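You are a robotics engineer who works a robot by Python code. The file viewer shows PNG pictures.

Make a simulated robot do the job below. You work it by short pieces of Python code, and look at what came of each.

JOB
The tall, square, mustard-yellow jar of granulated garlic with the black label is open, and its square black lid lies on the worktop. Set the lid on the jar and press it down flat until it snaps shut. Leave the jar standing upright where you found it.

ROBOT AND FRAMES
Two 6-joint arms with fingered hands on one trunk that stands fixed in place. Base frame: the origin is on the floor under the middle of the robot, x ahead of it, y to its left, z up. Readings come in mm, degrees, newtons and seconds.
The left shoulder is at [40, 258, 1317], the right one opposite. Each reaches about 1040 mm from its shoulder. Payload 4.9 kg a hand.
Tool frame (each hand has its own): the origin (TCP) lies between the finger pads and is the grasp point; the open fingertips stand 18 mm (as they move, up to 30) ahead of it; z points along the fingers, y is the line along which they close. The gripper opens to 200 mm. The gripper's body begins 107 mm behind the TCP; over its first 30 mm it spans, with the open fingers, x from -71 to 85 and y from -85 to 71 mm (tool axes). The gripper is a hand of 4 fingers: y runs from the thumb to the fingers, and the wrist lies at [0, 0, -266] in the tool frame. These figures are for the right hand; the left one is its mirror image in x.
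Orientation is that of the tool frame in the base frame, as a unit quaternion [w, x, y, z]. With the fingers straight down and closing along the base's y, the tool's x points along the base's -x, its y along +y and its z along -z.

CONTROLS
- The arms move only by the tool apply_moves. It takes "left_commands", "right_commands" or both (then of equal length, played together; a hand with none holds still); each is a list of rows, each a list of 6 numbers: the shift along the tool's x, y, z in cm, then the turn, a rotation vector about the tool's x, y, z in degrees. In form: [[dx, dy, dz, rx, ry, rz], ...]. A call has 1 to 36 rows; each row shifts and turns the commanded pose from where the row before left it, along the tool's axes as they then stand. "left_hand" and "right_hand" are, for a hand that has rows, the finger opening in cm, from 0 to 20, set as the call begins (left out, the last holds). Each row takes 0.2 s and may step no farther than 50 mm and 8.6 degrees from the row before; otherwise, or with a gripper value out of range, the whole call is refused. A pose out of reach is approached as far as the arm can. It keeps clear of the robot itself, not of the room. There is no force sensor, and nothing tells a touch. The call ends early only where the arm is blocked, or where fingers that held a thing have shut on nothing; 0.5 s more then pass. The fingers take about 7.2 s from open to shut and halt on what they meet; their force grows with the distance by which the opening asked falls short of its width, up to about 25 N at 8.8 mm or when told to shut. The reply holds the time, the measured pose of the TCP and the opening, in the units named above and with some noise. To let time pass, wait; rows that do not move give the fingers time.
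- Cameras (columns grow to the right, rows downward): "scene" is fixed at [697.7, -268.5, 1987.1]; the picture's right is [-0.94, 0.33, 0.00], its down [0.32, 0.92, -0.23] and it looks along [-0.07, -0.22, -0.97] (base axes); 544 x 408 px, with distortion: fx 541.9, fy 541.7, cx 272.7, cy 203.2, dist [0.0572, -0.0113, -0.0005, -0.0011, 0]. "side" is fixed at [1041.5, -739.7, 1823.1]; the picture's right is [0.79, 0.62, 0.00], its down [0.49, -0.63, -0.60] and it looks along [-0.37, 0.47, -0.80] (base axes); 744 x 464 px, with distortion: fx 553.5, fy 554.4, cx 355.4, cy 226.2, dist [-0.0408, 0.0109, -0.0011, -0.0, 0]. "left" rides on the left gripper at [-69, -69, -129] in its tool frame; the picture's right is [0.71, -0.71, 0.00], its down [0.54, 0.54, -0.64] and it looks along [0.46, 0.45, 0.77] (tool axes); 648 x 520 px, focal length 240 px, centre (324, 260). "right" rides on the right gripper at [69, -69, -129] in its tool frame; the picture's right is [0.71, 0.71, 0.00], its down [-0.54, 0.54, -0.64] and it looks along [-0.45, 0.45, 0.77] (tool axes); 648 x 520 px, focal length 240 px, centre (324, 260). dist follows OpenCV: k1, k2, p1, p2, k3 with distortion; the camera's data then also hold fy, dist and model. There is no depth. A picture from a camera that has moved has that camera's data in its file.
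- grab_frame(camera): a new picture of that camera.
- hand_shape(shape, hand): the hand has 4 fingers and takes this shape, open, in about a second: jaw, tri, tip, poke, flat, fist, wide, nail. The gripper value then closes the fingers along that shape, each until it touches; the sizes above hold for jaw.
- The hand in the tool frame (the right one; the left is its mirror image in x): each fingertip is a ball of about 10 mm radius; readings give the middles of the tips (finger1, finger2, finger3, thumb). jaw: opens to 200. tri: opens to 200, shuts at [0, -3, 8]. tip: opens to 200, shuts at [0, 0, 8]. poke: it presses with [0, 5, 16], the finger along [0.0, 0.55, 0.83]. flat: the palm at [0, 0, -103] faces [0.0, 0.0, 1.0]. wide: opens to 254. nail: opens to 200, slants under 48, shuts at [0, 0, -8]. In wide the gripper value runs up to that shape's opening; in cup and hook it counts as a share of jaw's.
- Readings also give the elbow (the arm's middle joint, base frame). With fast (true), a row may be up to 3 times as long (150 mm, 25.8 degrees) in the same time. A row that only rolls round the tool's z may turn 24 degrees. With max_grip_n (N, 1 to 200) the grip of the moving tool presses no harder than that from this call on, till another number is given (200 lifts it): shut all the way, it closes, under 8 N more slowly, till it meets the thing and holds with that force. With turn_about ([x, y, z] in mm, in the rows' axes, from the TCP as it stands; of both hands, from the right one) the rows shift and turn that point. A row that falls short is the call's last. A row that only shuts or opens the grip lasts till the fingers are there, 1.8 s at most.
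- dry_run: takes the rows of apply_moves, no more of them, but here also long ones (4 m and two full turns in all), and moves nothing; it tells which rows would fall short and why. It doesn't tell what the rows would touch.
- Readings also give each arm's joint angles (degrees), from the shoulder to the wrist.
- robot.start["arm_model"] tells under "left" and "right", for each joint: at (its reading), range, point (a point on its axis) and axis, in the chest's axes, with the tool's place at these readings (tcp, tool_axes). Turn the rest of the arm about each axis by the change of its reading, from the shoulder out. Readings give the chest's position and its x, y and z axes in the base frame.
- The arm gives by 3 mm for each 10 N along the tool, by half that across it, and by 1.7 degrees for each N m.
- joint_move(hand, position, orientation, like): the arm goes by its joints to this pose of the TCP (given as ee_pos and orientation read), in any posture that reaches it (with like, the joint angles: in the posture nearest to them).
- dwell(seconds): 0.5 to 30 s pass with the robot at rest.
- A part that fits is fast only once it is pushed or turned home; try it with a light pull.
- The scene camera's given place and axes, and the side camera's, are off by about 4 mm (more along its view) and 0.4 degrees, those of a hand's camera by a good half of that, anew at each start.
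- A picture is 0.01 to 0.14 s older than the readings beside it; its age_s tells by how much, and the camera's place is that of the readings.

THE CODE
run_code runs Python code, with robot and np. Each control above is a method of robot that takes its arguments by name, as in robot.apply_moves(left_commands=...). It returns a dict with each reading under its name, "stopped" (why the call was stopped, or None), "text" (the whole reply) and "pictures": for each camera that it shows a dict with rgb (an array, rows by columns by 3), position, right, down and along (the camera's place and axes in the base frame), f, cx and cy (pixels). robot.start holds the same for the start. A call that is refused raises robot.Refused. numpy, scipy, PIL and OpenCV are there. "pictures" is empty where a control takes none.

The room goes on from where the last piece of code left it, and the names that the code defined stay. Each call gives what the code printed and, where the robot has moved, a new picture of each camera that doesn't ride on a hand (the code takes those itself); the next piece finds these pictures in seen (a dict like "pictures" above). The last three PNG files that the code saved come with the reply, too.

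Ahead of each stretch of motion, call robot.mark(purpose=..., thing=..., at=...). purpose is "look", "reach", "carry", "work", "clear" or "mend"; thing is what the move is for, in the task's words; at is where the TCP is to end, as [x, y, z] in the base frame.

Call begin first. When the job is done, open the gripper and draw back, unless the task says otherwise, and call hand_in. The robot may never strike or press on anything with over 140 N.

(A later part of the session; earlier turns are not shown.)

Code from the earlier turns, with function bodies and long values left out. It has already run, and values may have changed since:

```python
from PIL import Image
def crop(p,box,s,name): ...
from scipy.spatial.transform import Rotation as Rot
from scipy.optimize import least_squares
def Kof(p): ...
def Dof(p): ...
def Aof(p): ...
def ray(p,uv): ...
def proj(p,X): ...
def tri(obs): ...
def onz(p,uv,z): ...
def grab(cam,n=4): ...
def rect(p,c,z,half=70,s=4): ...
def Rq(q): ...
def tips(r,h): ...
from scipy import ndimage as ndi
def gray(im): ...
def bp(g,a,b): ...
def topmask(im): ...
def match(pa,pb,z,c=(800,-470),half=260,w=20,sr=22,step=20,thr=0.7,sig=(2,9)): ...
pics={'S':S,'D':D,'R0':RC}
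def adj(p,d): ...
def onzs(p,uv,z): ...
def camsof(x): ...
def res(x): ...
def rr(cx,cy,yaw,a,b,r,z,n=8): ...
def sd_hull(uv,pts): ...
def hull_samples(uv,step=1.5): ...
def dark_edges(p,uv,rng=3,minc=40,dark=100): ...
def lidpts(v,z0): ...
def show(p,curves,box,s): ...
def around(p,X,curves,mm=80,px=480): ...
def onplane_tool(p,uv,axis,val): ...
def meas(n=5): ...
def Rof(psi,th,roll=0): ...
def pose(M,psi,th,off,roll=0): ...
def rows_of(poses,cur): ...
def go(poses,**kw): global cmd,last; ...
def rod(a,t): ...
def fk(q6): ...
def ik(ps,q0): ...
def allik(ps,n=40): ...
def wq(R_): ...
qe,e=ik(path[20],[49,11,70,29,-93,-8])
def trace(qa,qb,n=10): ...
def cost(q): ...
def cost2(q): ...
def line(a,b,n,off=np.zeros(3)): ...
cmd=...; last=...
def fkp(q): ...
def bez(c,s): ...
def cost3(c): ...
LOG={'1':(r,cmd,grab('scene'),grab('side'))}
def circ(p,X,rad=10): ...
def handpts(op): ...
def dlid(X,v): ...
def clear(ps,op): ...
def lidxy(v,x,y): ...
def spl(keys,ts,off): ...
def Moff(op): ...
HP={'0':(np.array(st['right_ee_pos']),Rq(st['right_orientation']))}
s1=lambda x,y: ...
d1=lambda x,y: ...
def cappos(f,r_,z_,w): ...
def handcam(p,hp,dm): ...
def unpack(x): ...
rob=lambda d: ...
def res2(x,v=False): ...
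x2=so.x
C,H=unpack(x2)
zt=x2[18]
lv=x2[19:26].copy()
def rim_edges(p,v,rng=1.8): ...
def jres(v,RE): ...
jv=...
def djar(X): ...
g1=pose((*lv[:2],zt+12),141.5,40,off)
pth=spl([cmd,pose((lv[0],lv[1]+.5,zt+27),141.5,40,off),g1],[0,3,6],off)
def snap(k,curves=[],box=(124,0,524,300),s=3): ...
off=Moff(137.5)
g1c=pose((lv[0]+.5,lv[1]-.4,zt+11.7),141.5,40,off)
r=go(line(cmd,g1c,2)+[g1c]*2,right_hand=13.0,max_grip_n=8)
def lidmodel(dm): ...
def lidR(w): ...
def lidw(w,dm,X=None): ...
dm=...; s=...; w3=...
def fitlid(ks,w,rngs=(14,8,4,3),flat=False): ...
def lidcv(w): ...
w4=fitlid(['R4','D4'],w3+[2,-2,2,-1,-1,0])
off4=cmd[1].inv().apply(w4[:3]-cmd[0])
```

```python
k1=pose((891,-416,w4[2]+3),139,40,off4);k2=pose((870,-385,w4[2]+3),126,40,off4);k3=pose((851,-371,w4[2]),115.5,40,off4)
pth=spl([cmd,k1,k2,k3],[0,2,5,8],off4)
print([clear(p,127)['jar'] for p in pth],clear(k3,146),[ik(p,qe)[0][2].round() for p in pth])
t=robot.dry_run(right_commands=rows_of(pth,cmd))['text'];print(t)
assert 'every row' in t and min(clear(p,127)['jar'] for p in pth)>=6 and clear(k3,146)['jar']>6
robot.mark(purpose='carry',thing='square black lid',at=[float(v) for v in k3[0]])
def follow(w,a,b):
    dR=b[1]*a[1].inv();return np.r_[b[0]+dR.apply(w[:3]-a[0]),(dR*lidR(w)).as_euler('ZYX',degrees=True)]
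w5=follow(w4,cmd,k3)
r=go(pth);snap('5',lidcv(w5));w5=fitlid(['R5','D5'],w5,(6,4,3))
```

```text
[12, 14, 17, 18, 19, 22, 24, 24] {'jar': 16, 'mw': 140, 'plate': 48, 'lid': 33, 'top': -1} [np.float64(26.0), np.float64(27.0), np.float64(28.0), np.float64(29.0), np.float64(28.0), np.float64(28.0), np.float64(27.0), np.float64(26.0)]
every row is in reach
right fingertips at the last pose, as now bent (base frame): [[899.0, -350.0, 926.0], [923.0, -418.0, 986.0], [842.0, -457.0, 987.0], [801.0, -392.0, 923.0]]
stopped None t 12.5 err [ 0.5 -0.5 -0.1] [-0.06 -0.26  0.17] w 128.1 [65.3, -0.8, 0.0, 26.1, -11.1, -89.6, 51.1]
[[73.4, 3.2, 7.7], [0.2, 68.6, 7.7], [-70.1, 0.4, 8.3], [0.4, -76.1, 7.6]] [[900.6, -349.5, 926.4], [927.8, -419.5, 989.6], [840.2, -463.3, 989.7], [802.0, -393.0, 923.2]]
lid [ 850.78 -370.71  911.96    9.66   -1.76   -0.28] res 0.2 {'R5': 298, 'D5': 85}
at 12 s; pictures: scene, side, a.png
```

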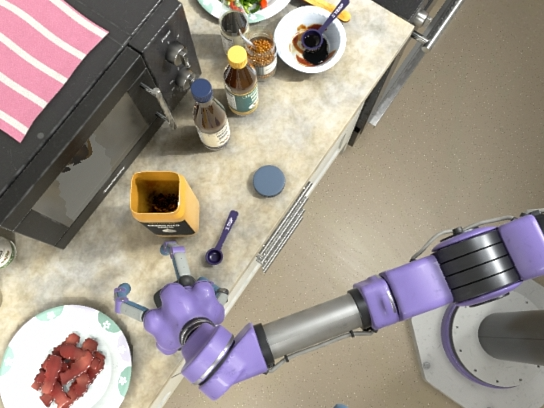

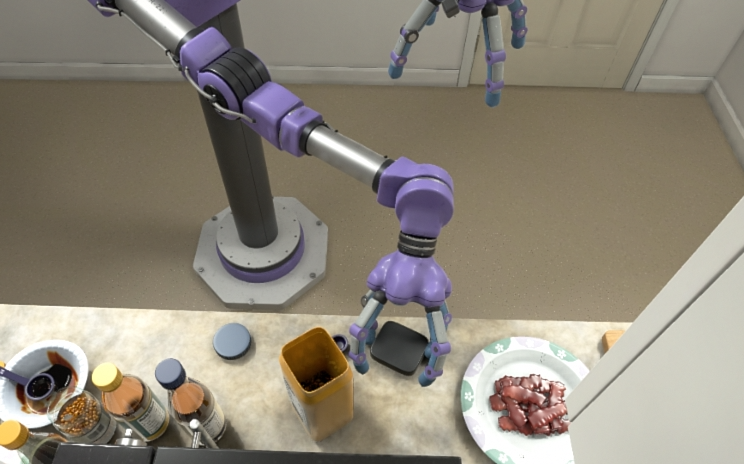

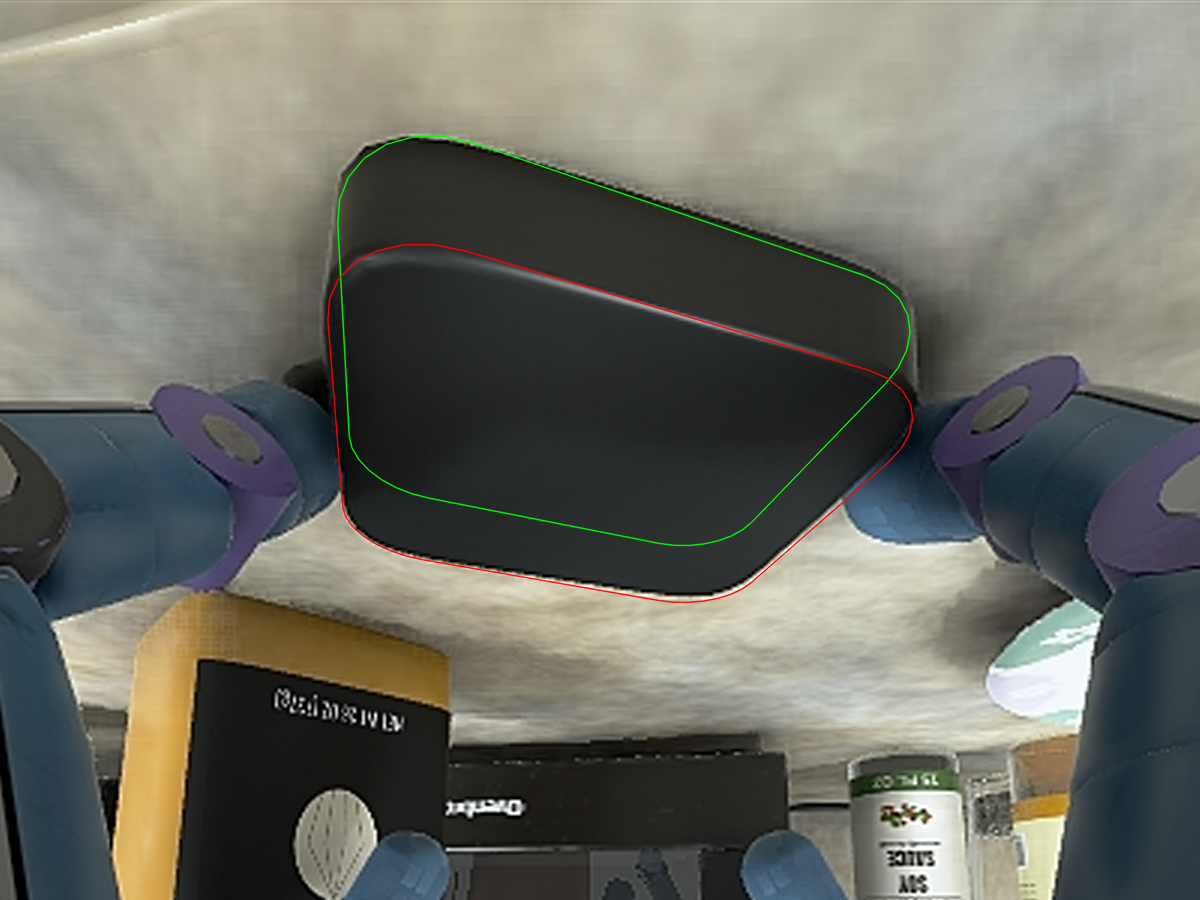

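```python
offg=Moff(131);psi2=w5[3]+180-1
g2=pose((*w5[:2],zt+12),psi2,28,offg)
robot.mark(purpose='reach',thing='square black lid',at=[float(v) for v in g2[0]])
up=lambda ps,dz:(ps[0]+[0,0,dz],ps[1])
base=cmd
p1=[up(base,1.5),up(base,2.5),up(base,4),up(base,13),up(base,23)]
o146=Moff(146)
hv=pose((*w5[:2],zt+32),psi2,28,offg)
p2=line(p1[-1],hv,10,Moff(138))
print([clear(p,146)['jar'] for p in p2],[round((p[0]+p[1].apply(o146))[2]-zt) for p in p2])
t=robot.dry_run(right_commands=rows_of(p1+p2+[g2],cmd))['text'];print(t);assert 'every row' in t
r=go(p1,right_hand=14.6)
if not r['stopped']:
    r=go(p2,right_hand=13.1)
snap('6',lidcv(w5));w6=fitlid(['R6','D6'],np.r_[w5[:2],zt,w5[3],0,0],(12,6,4,3),flat=True)
```

```text
[18, 21, 25, 33, 42, 50, 47, 40, 36, 34] [32, 32, 32, 31, 31, 31, 30, 30, 30, 30]
every row is in reach
right fingertips at the last pose, as now bent (base frame): [[845.0, -316.0, 924.0], [932.0, -309.0, 970.0], [948.0, -406.0, 970.0], [858.0, -425.0, 922.0]]
stopped None t 13.9 err [-0.1 -0.3 -0.9] [-0.09 -0.21  0.32] w 144.9 [65.0, -0.8, 0.0, 29.9, -9.1, -93.2, 50.3]
stopped None t 16.5 err [ 1.  -1.2  1.2] [ 0.07 -0.05  0.09] w 130.7 [61.2, 10.2, 0.0, 39.1, 38.8, -87.8, -36.5]
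[[74.8, 0.0, 8.0], [0.3, 75.1, 7.5], [-75.0, -0.1, 8.4], [0.6, -74.9, 7.7]] [[843.8, -319.6, 944.1], [935.8, -305.1, 994.3], [952.5, -410.2, 993.4], [859.3, -423.9, 944.0]]
lid [ 850.01 -371.33  911.74   10.09   -0.69    0.  ] res 0.22 {'R6': 326, 'D6': 35}
at 17 s; pictures: scene, side, a.png
```

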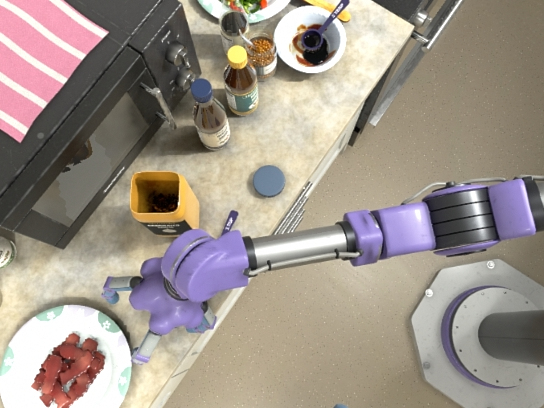

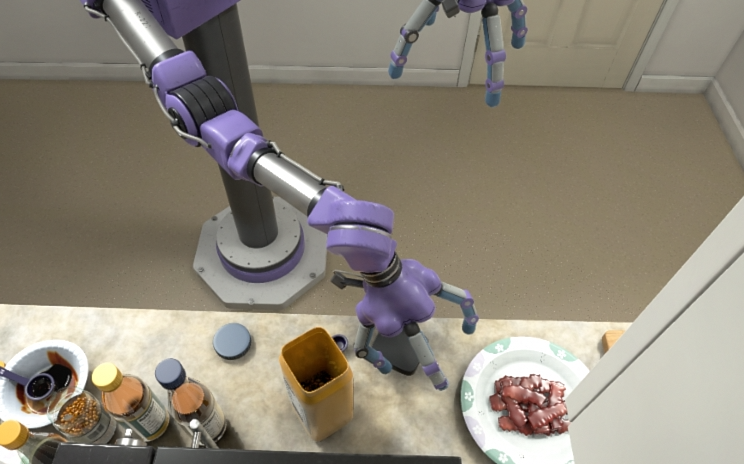

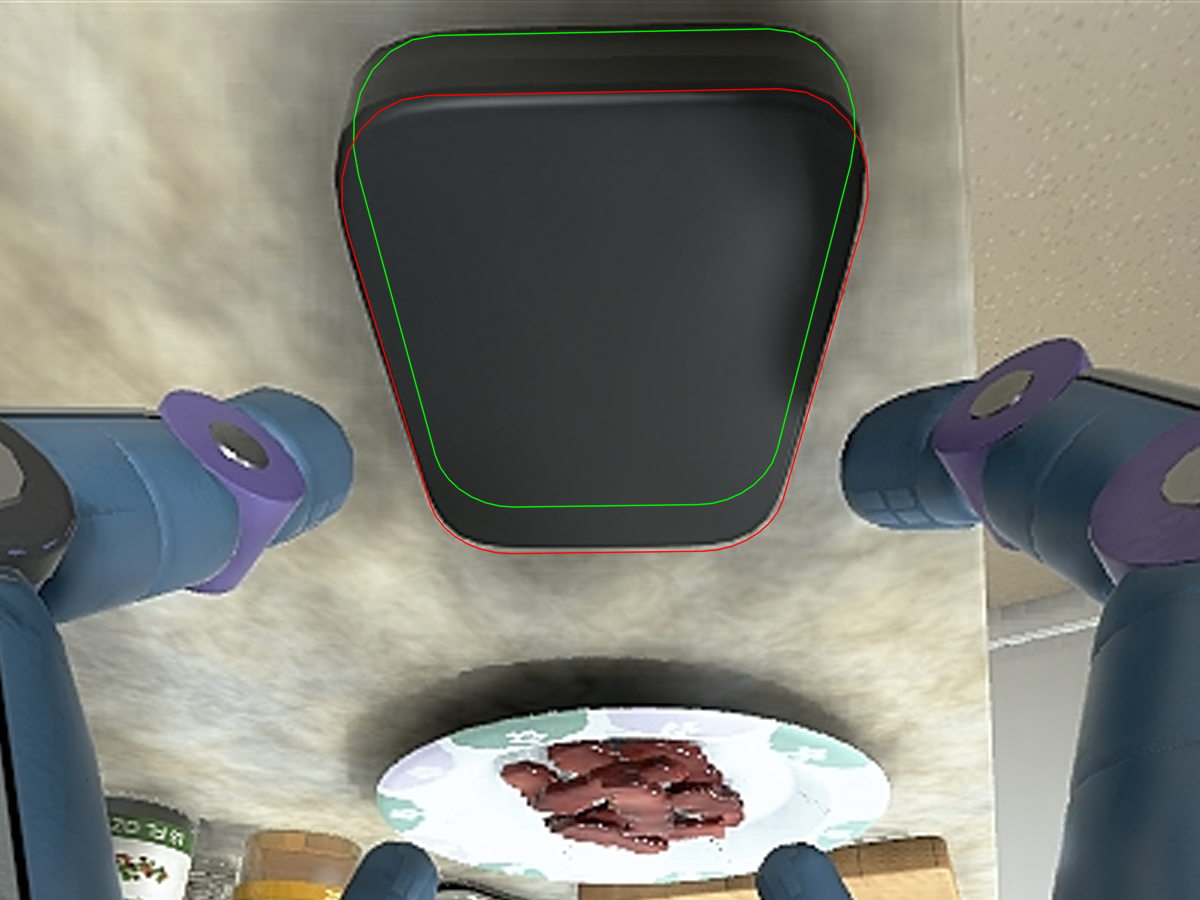

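```python
psi2=w6[3]+180
g2=pose((w6[0]-.5,w6[1]+.5,zt+11.5),psi2,28,offg)
r=go(spl([cmd,up(g2,4),g2],[0,2,3],offg));print(tips(r,'right').round(1))
tp=tips(r,'right');Mm=(tp[0]+tp[3])/2;print(Mm-[w6[0],w6[1],zt])
assert not r['stopped'] and np.linalg.norm(Mm[:2]-w6[:2])<2.5 and Mm[2]-zt<13.2
g2c=pose((w6[0]-.5,w6[1]+.5,zt+11.0),psi2,28,Moff(117))
r=go(line(cmd,g2c,2)+[g2c]*2,right_hand=11.0,max_grip_n=8)
snap('7',lidcv(w6));w7=fitlid(['R7','D7'],w6+[1,0,1,0,0,0])
```

```text
stopped None t 17.5 err [ 0.4  0.2 -0.8] [0.06 0.16 0.04] w 130.2 [60.6, 10.2, 0.0, 37.2, 38.5, -85.1, -39.4]
[[ 840.6 -318.6  921.8]
 [ 932.4 -301.8  971.7]
 [ 951.6 -406.5  970.7]
 [ 858.6 -422.4  921.7]]
[-0.39222169  0.82832671 10.89383923]
stopped None t 18.8 err [-0.4 -0.2  0.1] [-0.19  0.12 -0.02] w 107.0 [59.1, 10.5, 0.0, 39.5, 39.2, -86.1, -38.8]
[[65.1, 2.7, 7.9], [-0.3, 59.1, 8.6], [-58.8, -0.3, 6.9], [-0.1, -64.9, 8.2]] [[844.0, -323.3, 923.8], [920.3, -316.1, 963.4], [933.6, -398.5, 964.8], [859.0, -416.0, 923.0]]
lid [ 849.42 -369.52  910.96    9.11   -1.06    0.43] res 0.21 {'R7': 230, 'D7': 28}
at 19 s; pictures: scene, side, a.png
```

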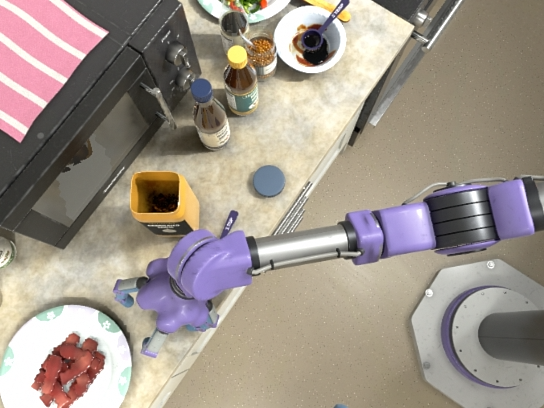

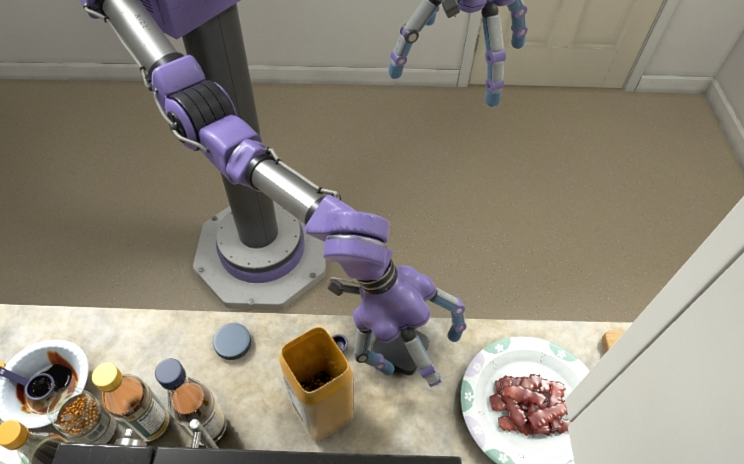

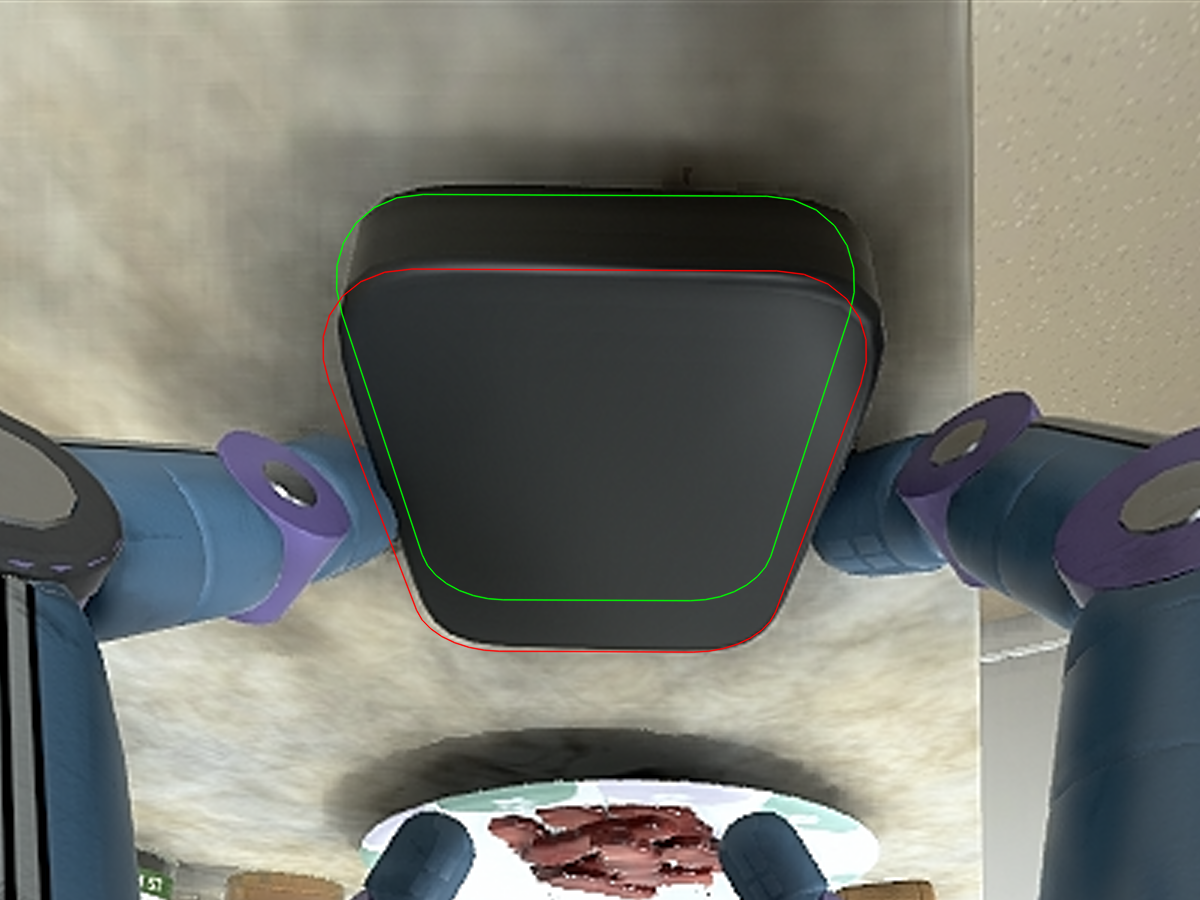

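```python
def hand_for(wt,w,ps):
    dR=lidR(wt)*lidR(w).inv();return (wt[:3]+dR.apply(ps[0]-w[:3]),dR*ps[1])
c7=cmd;off7=c7[1].inv().apply(w7[:3]-c7[0])
fin=hand_for(np.r_[jv[:2],jv[6],jv[2],0,0],w7,c7)
robot.mark(purpose='carry',thing='square black lid',at=[float(v) for v in fin[0]])
keys=[c7,up(c7,24),hand_for(np.array([843,-388,1075,-5,0,0.]),w7,c7),hand_for(np.array([828,-455,1143,-15,0,0.]),w7,c7),hand_for(np.r_[jv[:2],jv[6]+28,jv[2],0,0],w7,c7)]
pth=spl(keys,[0,3,9,13,18],off7)
print([clear(p,114)['jar'] for p in pth],[round(djar(lidw(follow(w7,c7,p),dm)).min()) for p in pth],ik(pth[-1],qe))
t=robot.dry_run(right_commands=rows_of(pth+[up(fin,-12)],cmd))['text'];print(t);assert 'every row' in t
r=go(pth[:3]);w8=follow(w7,c7,cmd);snap('8',lidcv(w8));w8m=fitlid(['R8','D8'],w8,(8,4,3));print(w8m-w8)
if np.abs(w8m-w8).max()<3 and not r['stopped']:
    r=go(pth[3:]);w9=follow(w7,c7,cmd);snap('9',lidcv(w9)+[(rr(*jv),(0,0,255))]);w9=fitlid(['R9','D9'],w9,(8,4,3))
```

```text
[38, 38, 38, 37, 36, 34, 31, 28, 32, 28, 25, 23, 28, 28, 28, 28, 28, 27] [80, 80, 80, 80, 78, 76, 73, 70, 65, 56, 39, 28, 27, 27, 27, 27, 27, 27] (array([  75.56102868,   21.37889462,   41.5300501 ,   41.6150661 , -110.87900314,   -9.39325884]), np.float64(7.93220135676072e-12))
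every row is in reach
right fingertips at the last pose, as now bent (base frame): [[828.0, -492.0, 1114.0], [899.0, -522.0, 1154.0], [873.0, -601.0, 1155.0], [797.0, -582.0, 1114.0]]
stopped None t 19.9 err [-0.   1.1 -0.1] [ 0.08  0.18 -0.07] w 110.1 [59.7, 10.6, 0.0, 41.7, 40.4, -89.6, -36.8]
[[65.4, 0.9, 7.4], [0.0, 61.5, 7.8], [-63.2, 0.0, 9.1], [0.3, -66.7, 8.4]] [[843.0, -323.2, 947.5], [921.4, -312.9, 988.8], [938.4, -399.4, 988.0], [858.3, -415.8, 945.7]]
lid [ 848.68 -368.63  934.84    9.09   -0.78    0.41] res 0.27 {'R8': 267, 'D8': 20}
[-0.74481497  0.88777789 -0.12337775 -0.01152512  0.27389363 -0.01841683]
stopped None t 23.4 err [-0.  -0.2  0.1] [0.25 0.15 0.22] w 109.4 [75.9, 21.4, 0.0, 40.9, 41.8, -110.8, -9.7]
[[66.3, 2.6, 8.6], [0.0, 61.5, 7.8], [-62.6, -0.2, 7.7], [0.7, -66.4, 9.0]] [[826.7, -491.8, 1154.7], [900.2, -520.4, 1195.2], [874.2, -604.3, 1195.9], [796.1, -581.9, 1153.6]]
lid [ 808.56 -536.07 1142.25  -18.17    0.47    0.25] res 0.3 {'R9': 142, 'D9': 32}
at 23 s; pictures: scene, side, a.png
```

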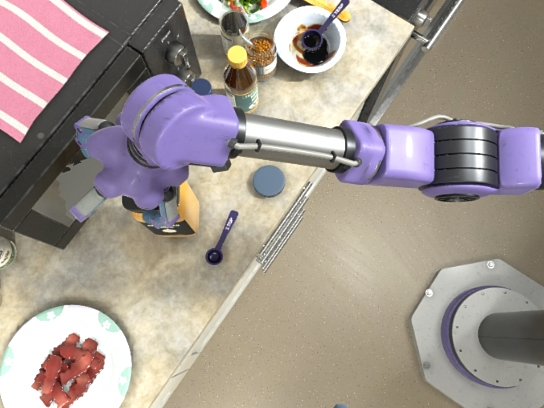

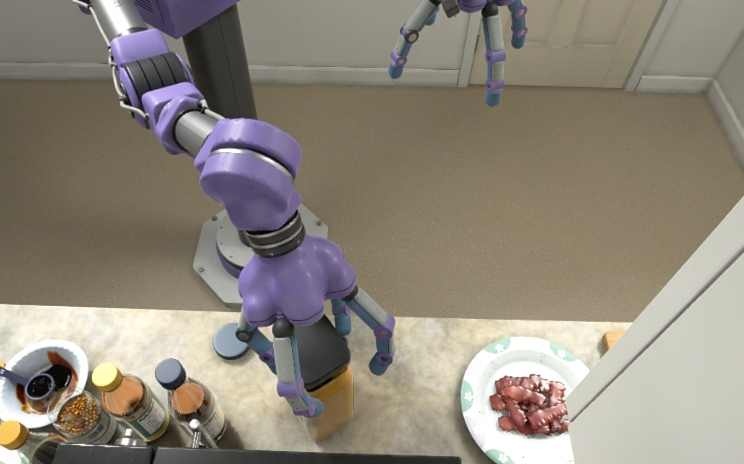

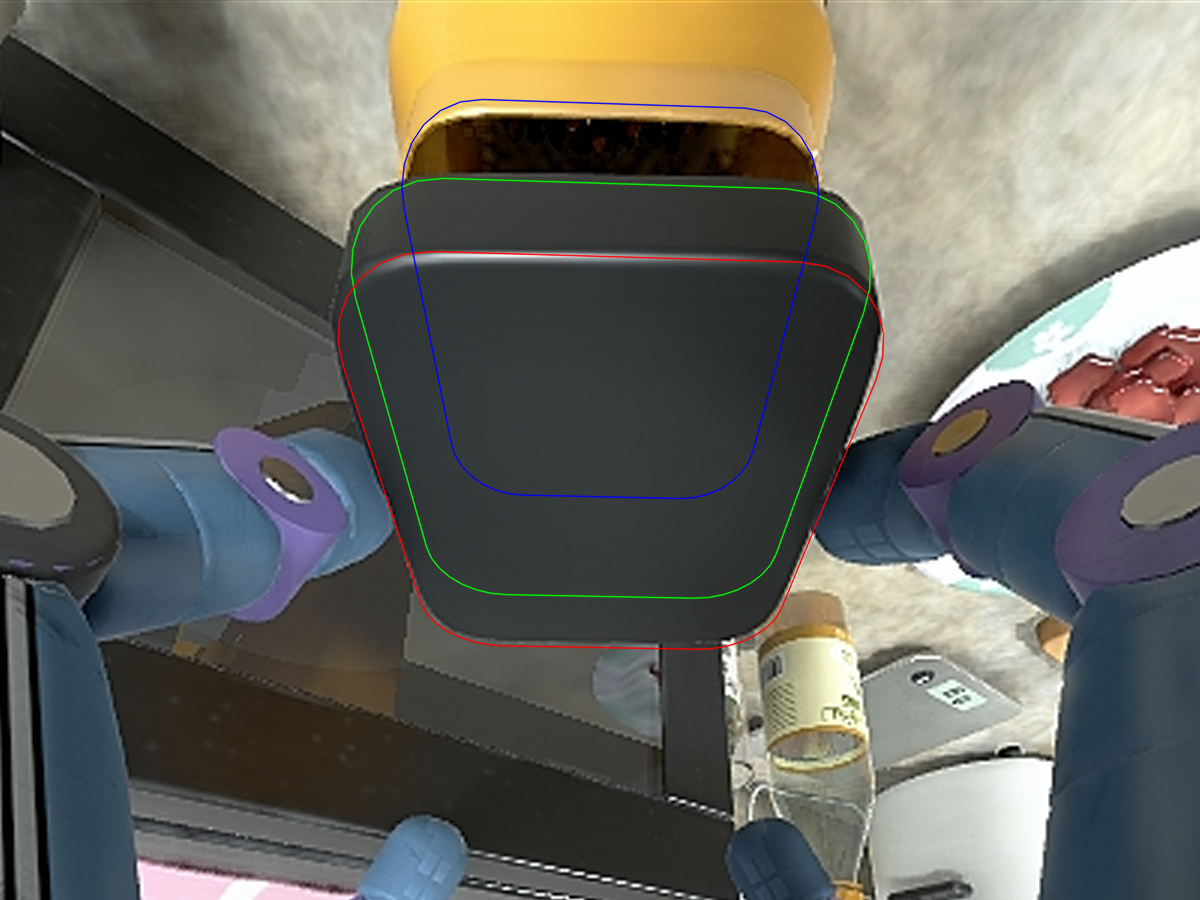

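```python
cv=lidcv(w9)+[(rr(*jv),(0,0,255))]
Image.fromarray(np.vstack([np.hstack([around(C[k],(810,-537,1130),c_,75,600) for k in ('S9','D9')]) for c_ in ([],cv)])).save('a.png')
Image.fromarray(np.vstack([show(C['R9'],c_,np.array([230,0,430,100]),7) for c_ in ([],cv)])).save('b.png')
Image.fromarray(np.hstack([rect(C[k],jv[:2],1116,55,6) for k in ('S','D')])).save('c.png')
```

```text
at 23 s; pictures: a.png, b.png, c.png
```

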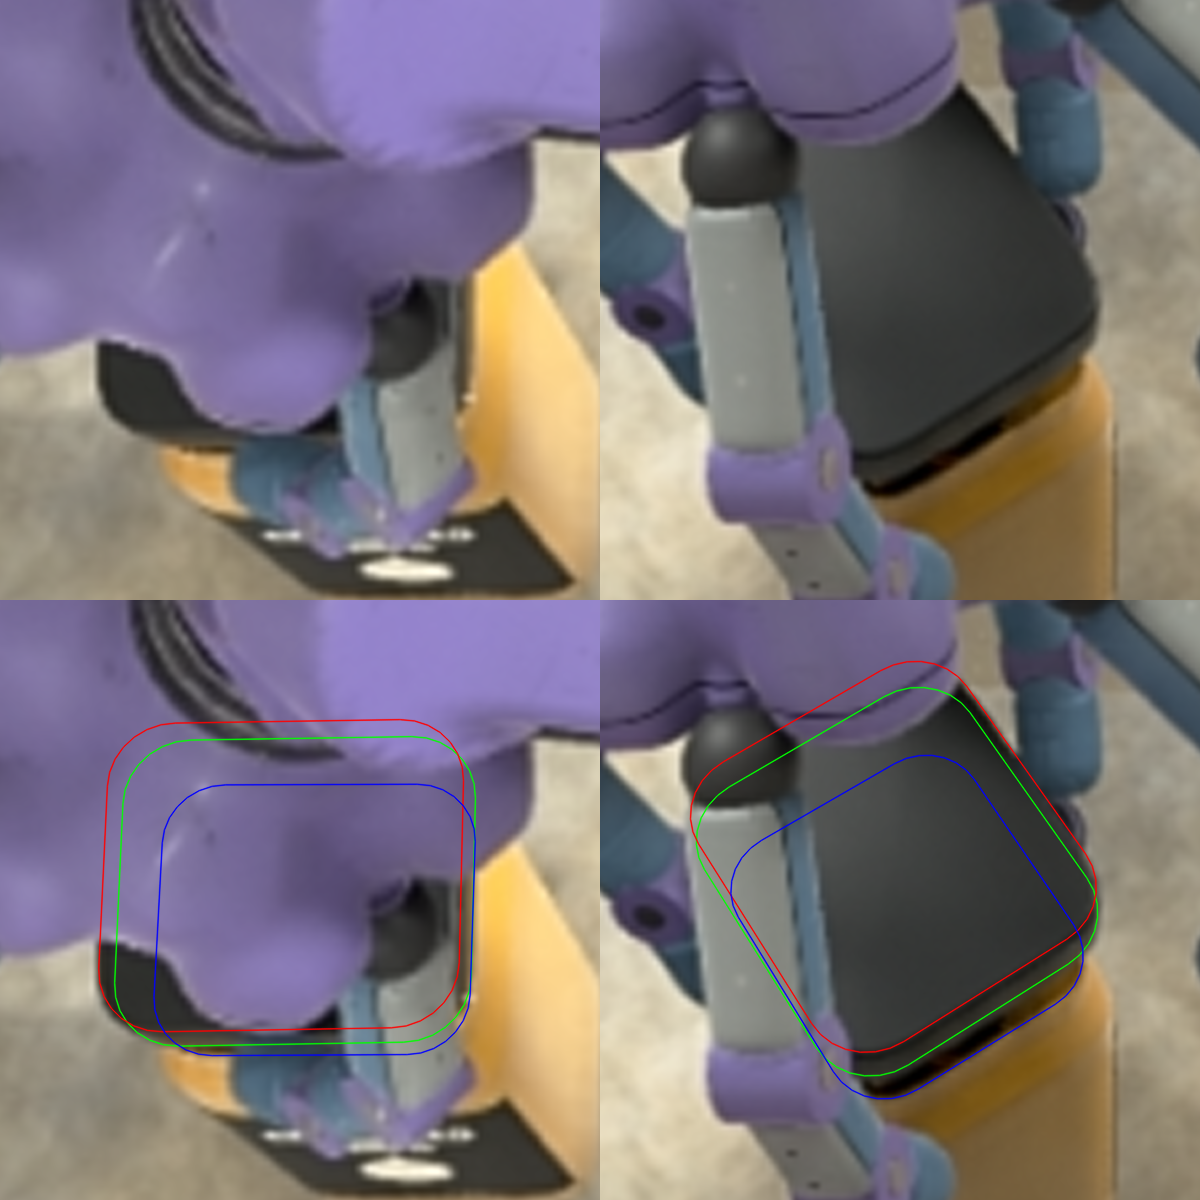

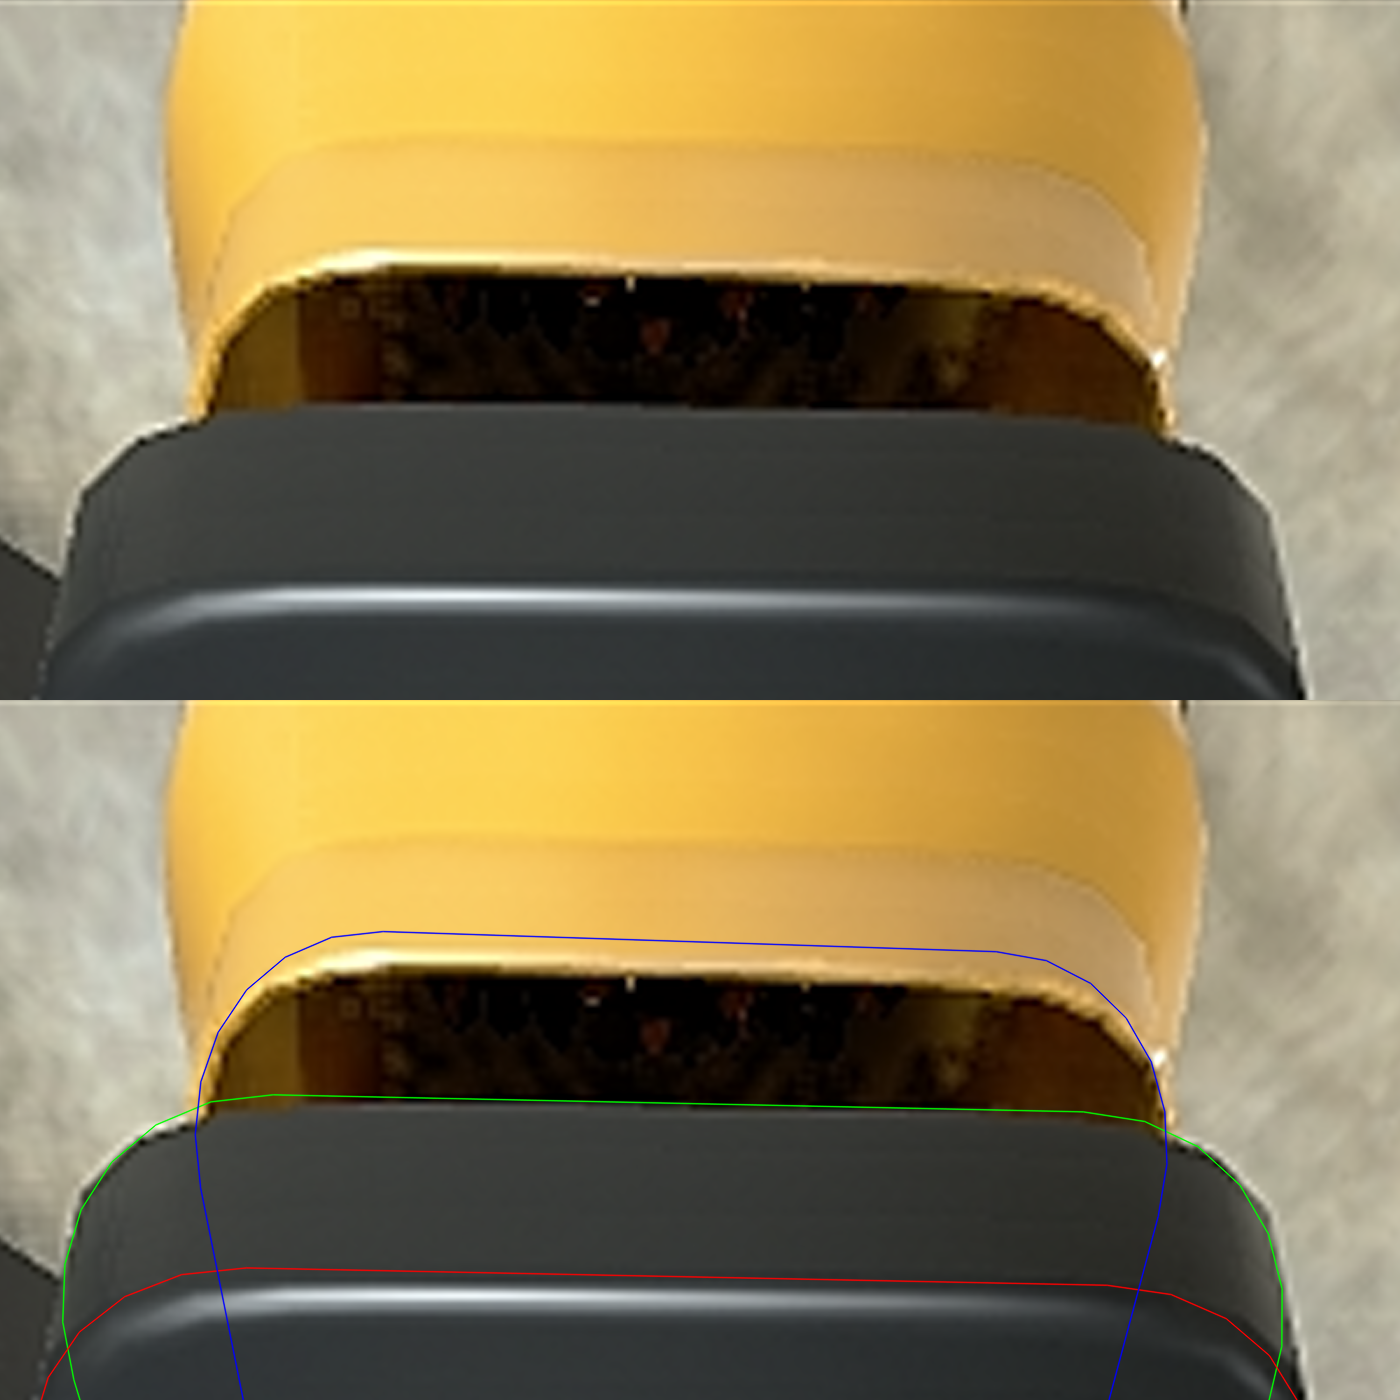

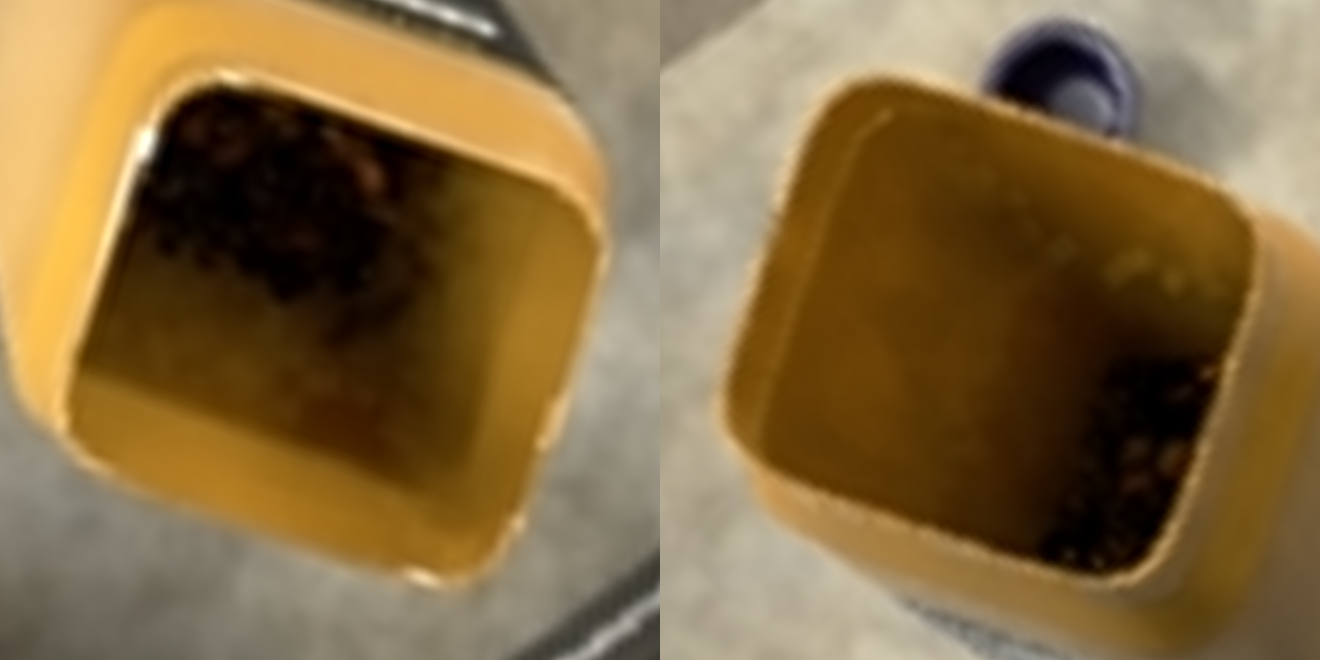

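```python
def inner_edges(p,v,rng=2,sel=None):
    q,n=hull_samples(proj(p,rr(*v)),1.2);ts=np.arange(-rng,rng+.01,.1);out=[];g=p['rgb'][...,:2].mean(2)
    for a,b in zip(q,n):
        if sel and not sel(a): continue
        xy=a+ts[:,None]*b;dv=ndi.gaussian_filter1d(ndi.map_coordinates(g,[xy[:,1],xy[:,0]],order=1),4,order=1,mode='nearest');i=dv.argmax()
        if 3<i<len(ts)-4 and dv[i]>1: out.append(xy[i])
    return np.array(out)
ji=np.array([811,-536,-18.5,38.8,34.6,14,1116.])
for it in range(2):
    JE={k:inner_edges(C[k],ji) for k in 'SD'};JE['R9']=inner_edges(C['R9'],ji,5,lambda a:a[1]<57)
    s=least_squares(lambda v:np.concatenate([sd_hull(proj(C[k],rr(*v)),JE[k]) for k in JE]),ji,loss='soft_l1',f_scale=.3);ji=s.x
print('jar',ji.round(2),np.std(s.fun))
def frm(k,pts,x0=0):
    p=C[k];X=np.array([810,-537,1130]);u=proj(p,X)[0];h=75*p['f']/((X-p['position'])@p['along']);return u-h+(np.array(pts,float)-[x0,0])*h/300
LE={'R9':dark_edges(C['R9'],proj(C['R9'],lidw(w9,dm)),rng=3,minc=25,dark=85),
    'S9':frm('S9',[(97,350),(96,380),(100,402),(116,424),(140,439),(175,446),(215,446),(475,290),(473,340),(471,380)]),
    'D9':frm('D9',[(972,100),(1000,140),(1087,262),(1098,295),(1097,330),(1080,357),(1040,385),(1000,412),(950,443),(900,474),(870,483)],600)}
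LE['R9']=np.vstack([LE['R9'],np.array([(320,404),(400,402),(500,402),(600,403),(700,405),(800,407),(900,410),(1000,414)])/7+[230,0]])
def jr(x):
    sh={'S':x[13:15],'D':x[15:17],'R':np.zeros(2)};d=np.r_[x[17:20],dm[3:]]
    return np.concatenate([rob(sd_hull(proj(C[k],rr(*x[:7]))+sh[k[0]],JE[k])/(1 if k[0]!='R' else 1.5)) for k in JE]+[rob(sd_hull(proj(C[k],lidw(x[7:13],d))+sh[k[0]],LE[k])/(.4 if k[0]!='R' else 1.5)) for k in LE]+[x[13:17]/.5,(x[17:20]-dm[:3])/.3])
s=least_squares(jr,np.r_[ji,w9,np.zeros(4),dm[:3]]);print(s.x.round(2));cov=np.linalg.inv(s.jac.T@s.jac);print(np.sqrt(np.diag(cov)).round(2))
jf=s.x[:7];wf=s.x[7:13];print('jar-lid',(jf[:2]-wf[:2]).round(2),round(jf[2]-wf[3],2),round(wf[2]-jf[6],2))
cv=lidcv(wf)+[(rr(*jf),(0,0,255))]+[(rr(*jf[:3],*(jf[3:6]+1.3),jf[6]-h),(0,255,255)) for h in (13,)]
Image.fromarray(show(C['R9'],cv,np.array([220,0,440,230]),5)).save('a.png')
```

```text
jar [ 809.92 -535.96  -19.24   38.73   34.6    13.36 1116.69] 0.41299935340398153
[ 809.66 -535.73  -19.18   38.79   34.5    13.32 1117.58  808.75 -536.04 1142.34  -17.96    1.1     0.22   -0.03    0.26   -0.04    0.51   43.64
   38.66   15.81]
[0.26 0.15 0.2  0.13 0.14 0.38 0.59 0.26 0.12 0.36 0.22 0.42 0.35 0.14 0.17 0.18 0.3  0.17 0.17 0.23]
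jar-lid [0.91 0.31] -1.22 24.76
at 23 s; pictures: a.png
```

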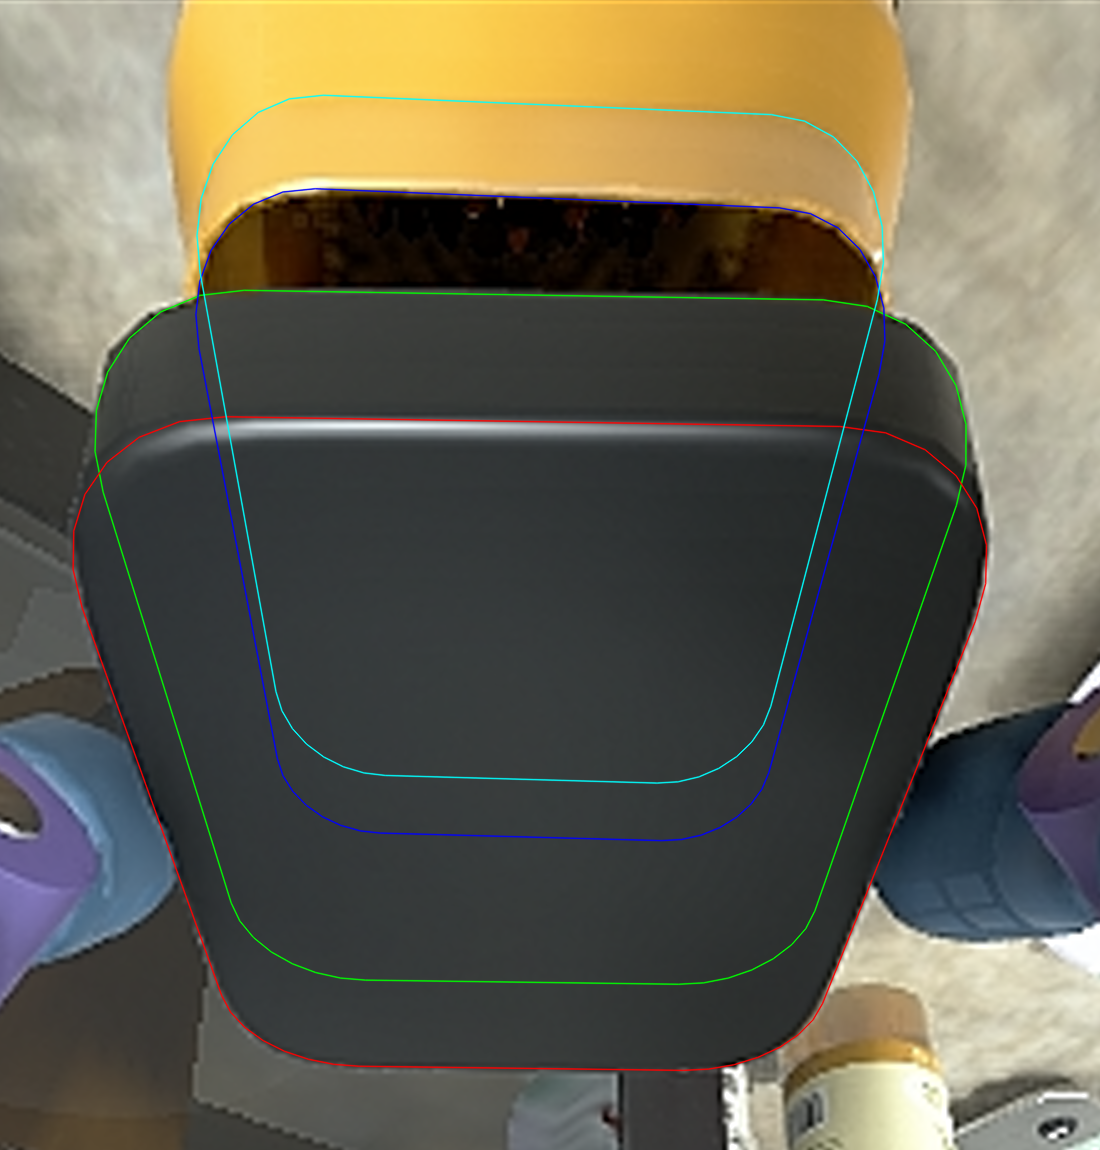

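```python
c9=cmd;wf2=wf.copy();wf2[4]=.7;wf2[5]=.2
tgt=lambda dz:hand_for(np.r_[jf[:2],jf[6]+dz,jf[2],0,0],wf2,c9)
r=go(spl([cmd,tgt(7),tgt(2.5)],[0,3,5],off7));w10=follow(wf2,c9,cmd)
neck=[(rr(*jf[:3],*(jf[3:6]+1.3),jf[6]-12.5),(0,255,255))]
snap('10',lidcv(w10)+neck,box=(200,0,450,230),s=5)
Image.fromarray(np.vstack([np.hstack([around(C[k],(810,-537,1120),c_,75,600) for k in ('S10','D10')]) for c_ in ([],lidcv(w10)+neck)])).save('b.png')
```

```text
stopped None t 24.8 err [ 0.7  0.  -0.9] [-0.06  0.14  0.19] w 110.4 [72.6, 21.3, 0.0, 43.5, 40.8, -109.0, -8.8]
[[66.4, 1.7, 7.9], [0.0, 62.7, 8.4], [-63.1, -0.2, 7.5], [0.7, -66.4, 9.0]] [[828.1, -491.9, 1131.3], [902.8, -520.9, 1172.5], [873.8, -605.1, 1174.5], [796.6, -581.2, 1130.7]]
at 25 s; pictures: scene, side, a.png, b.png
```

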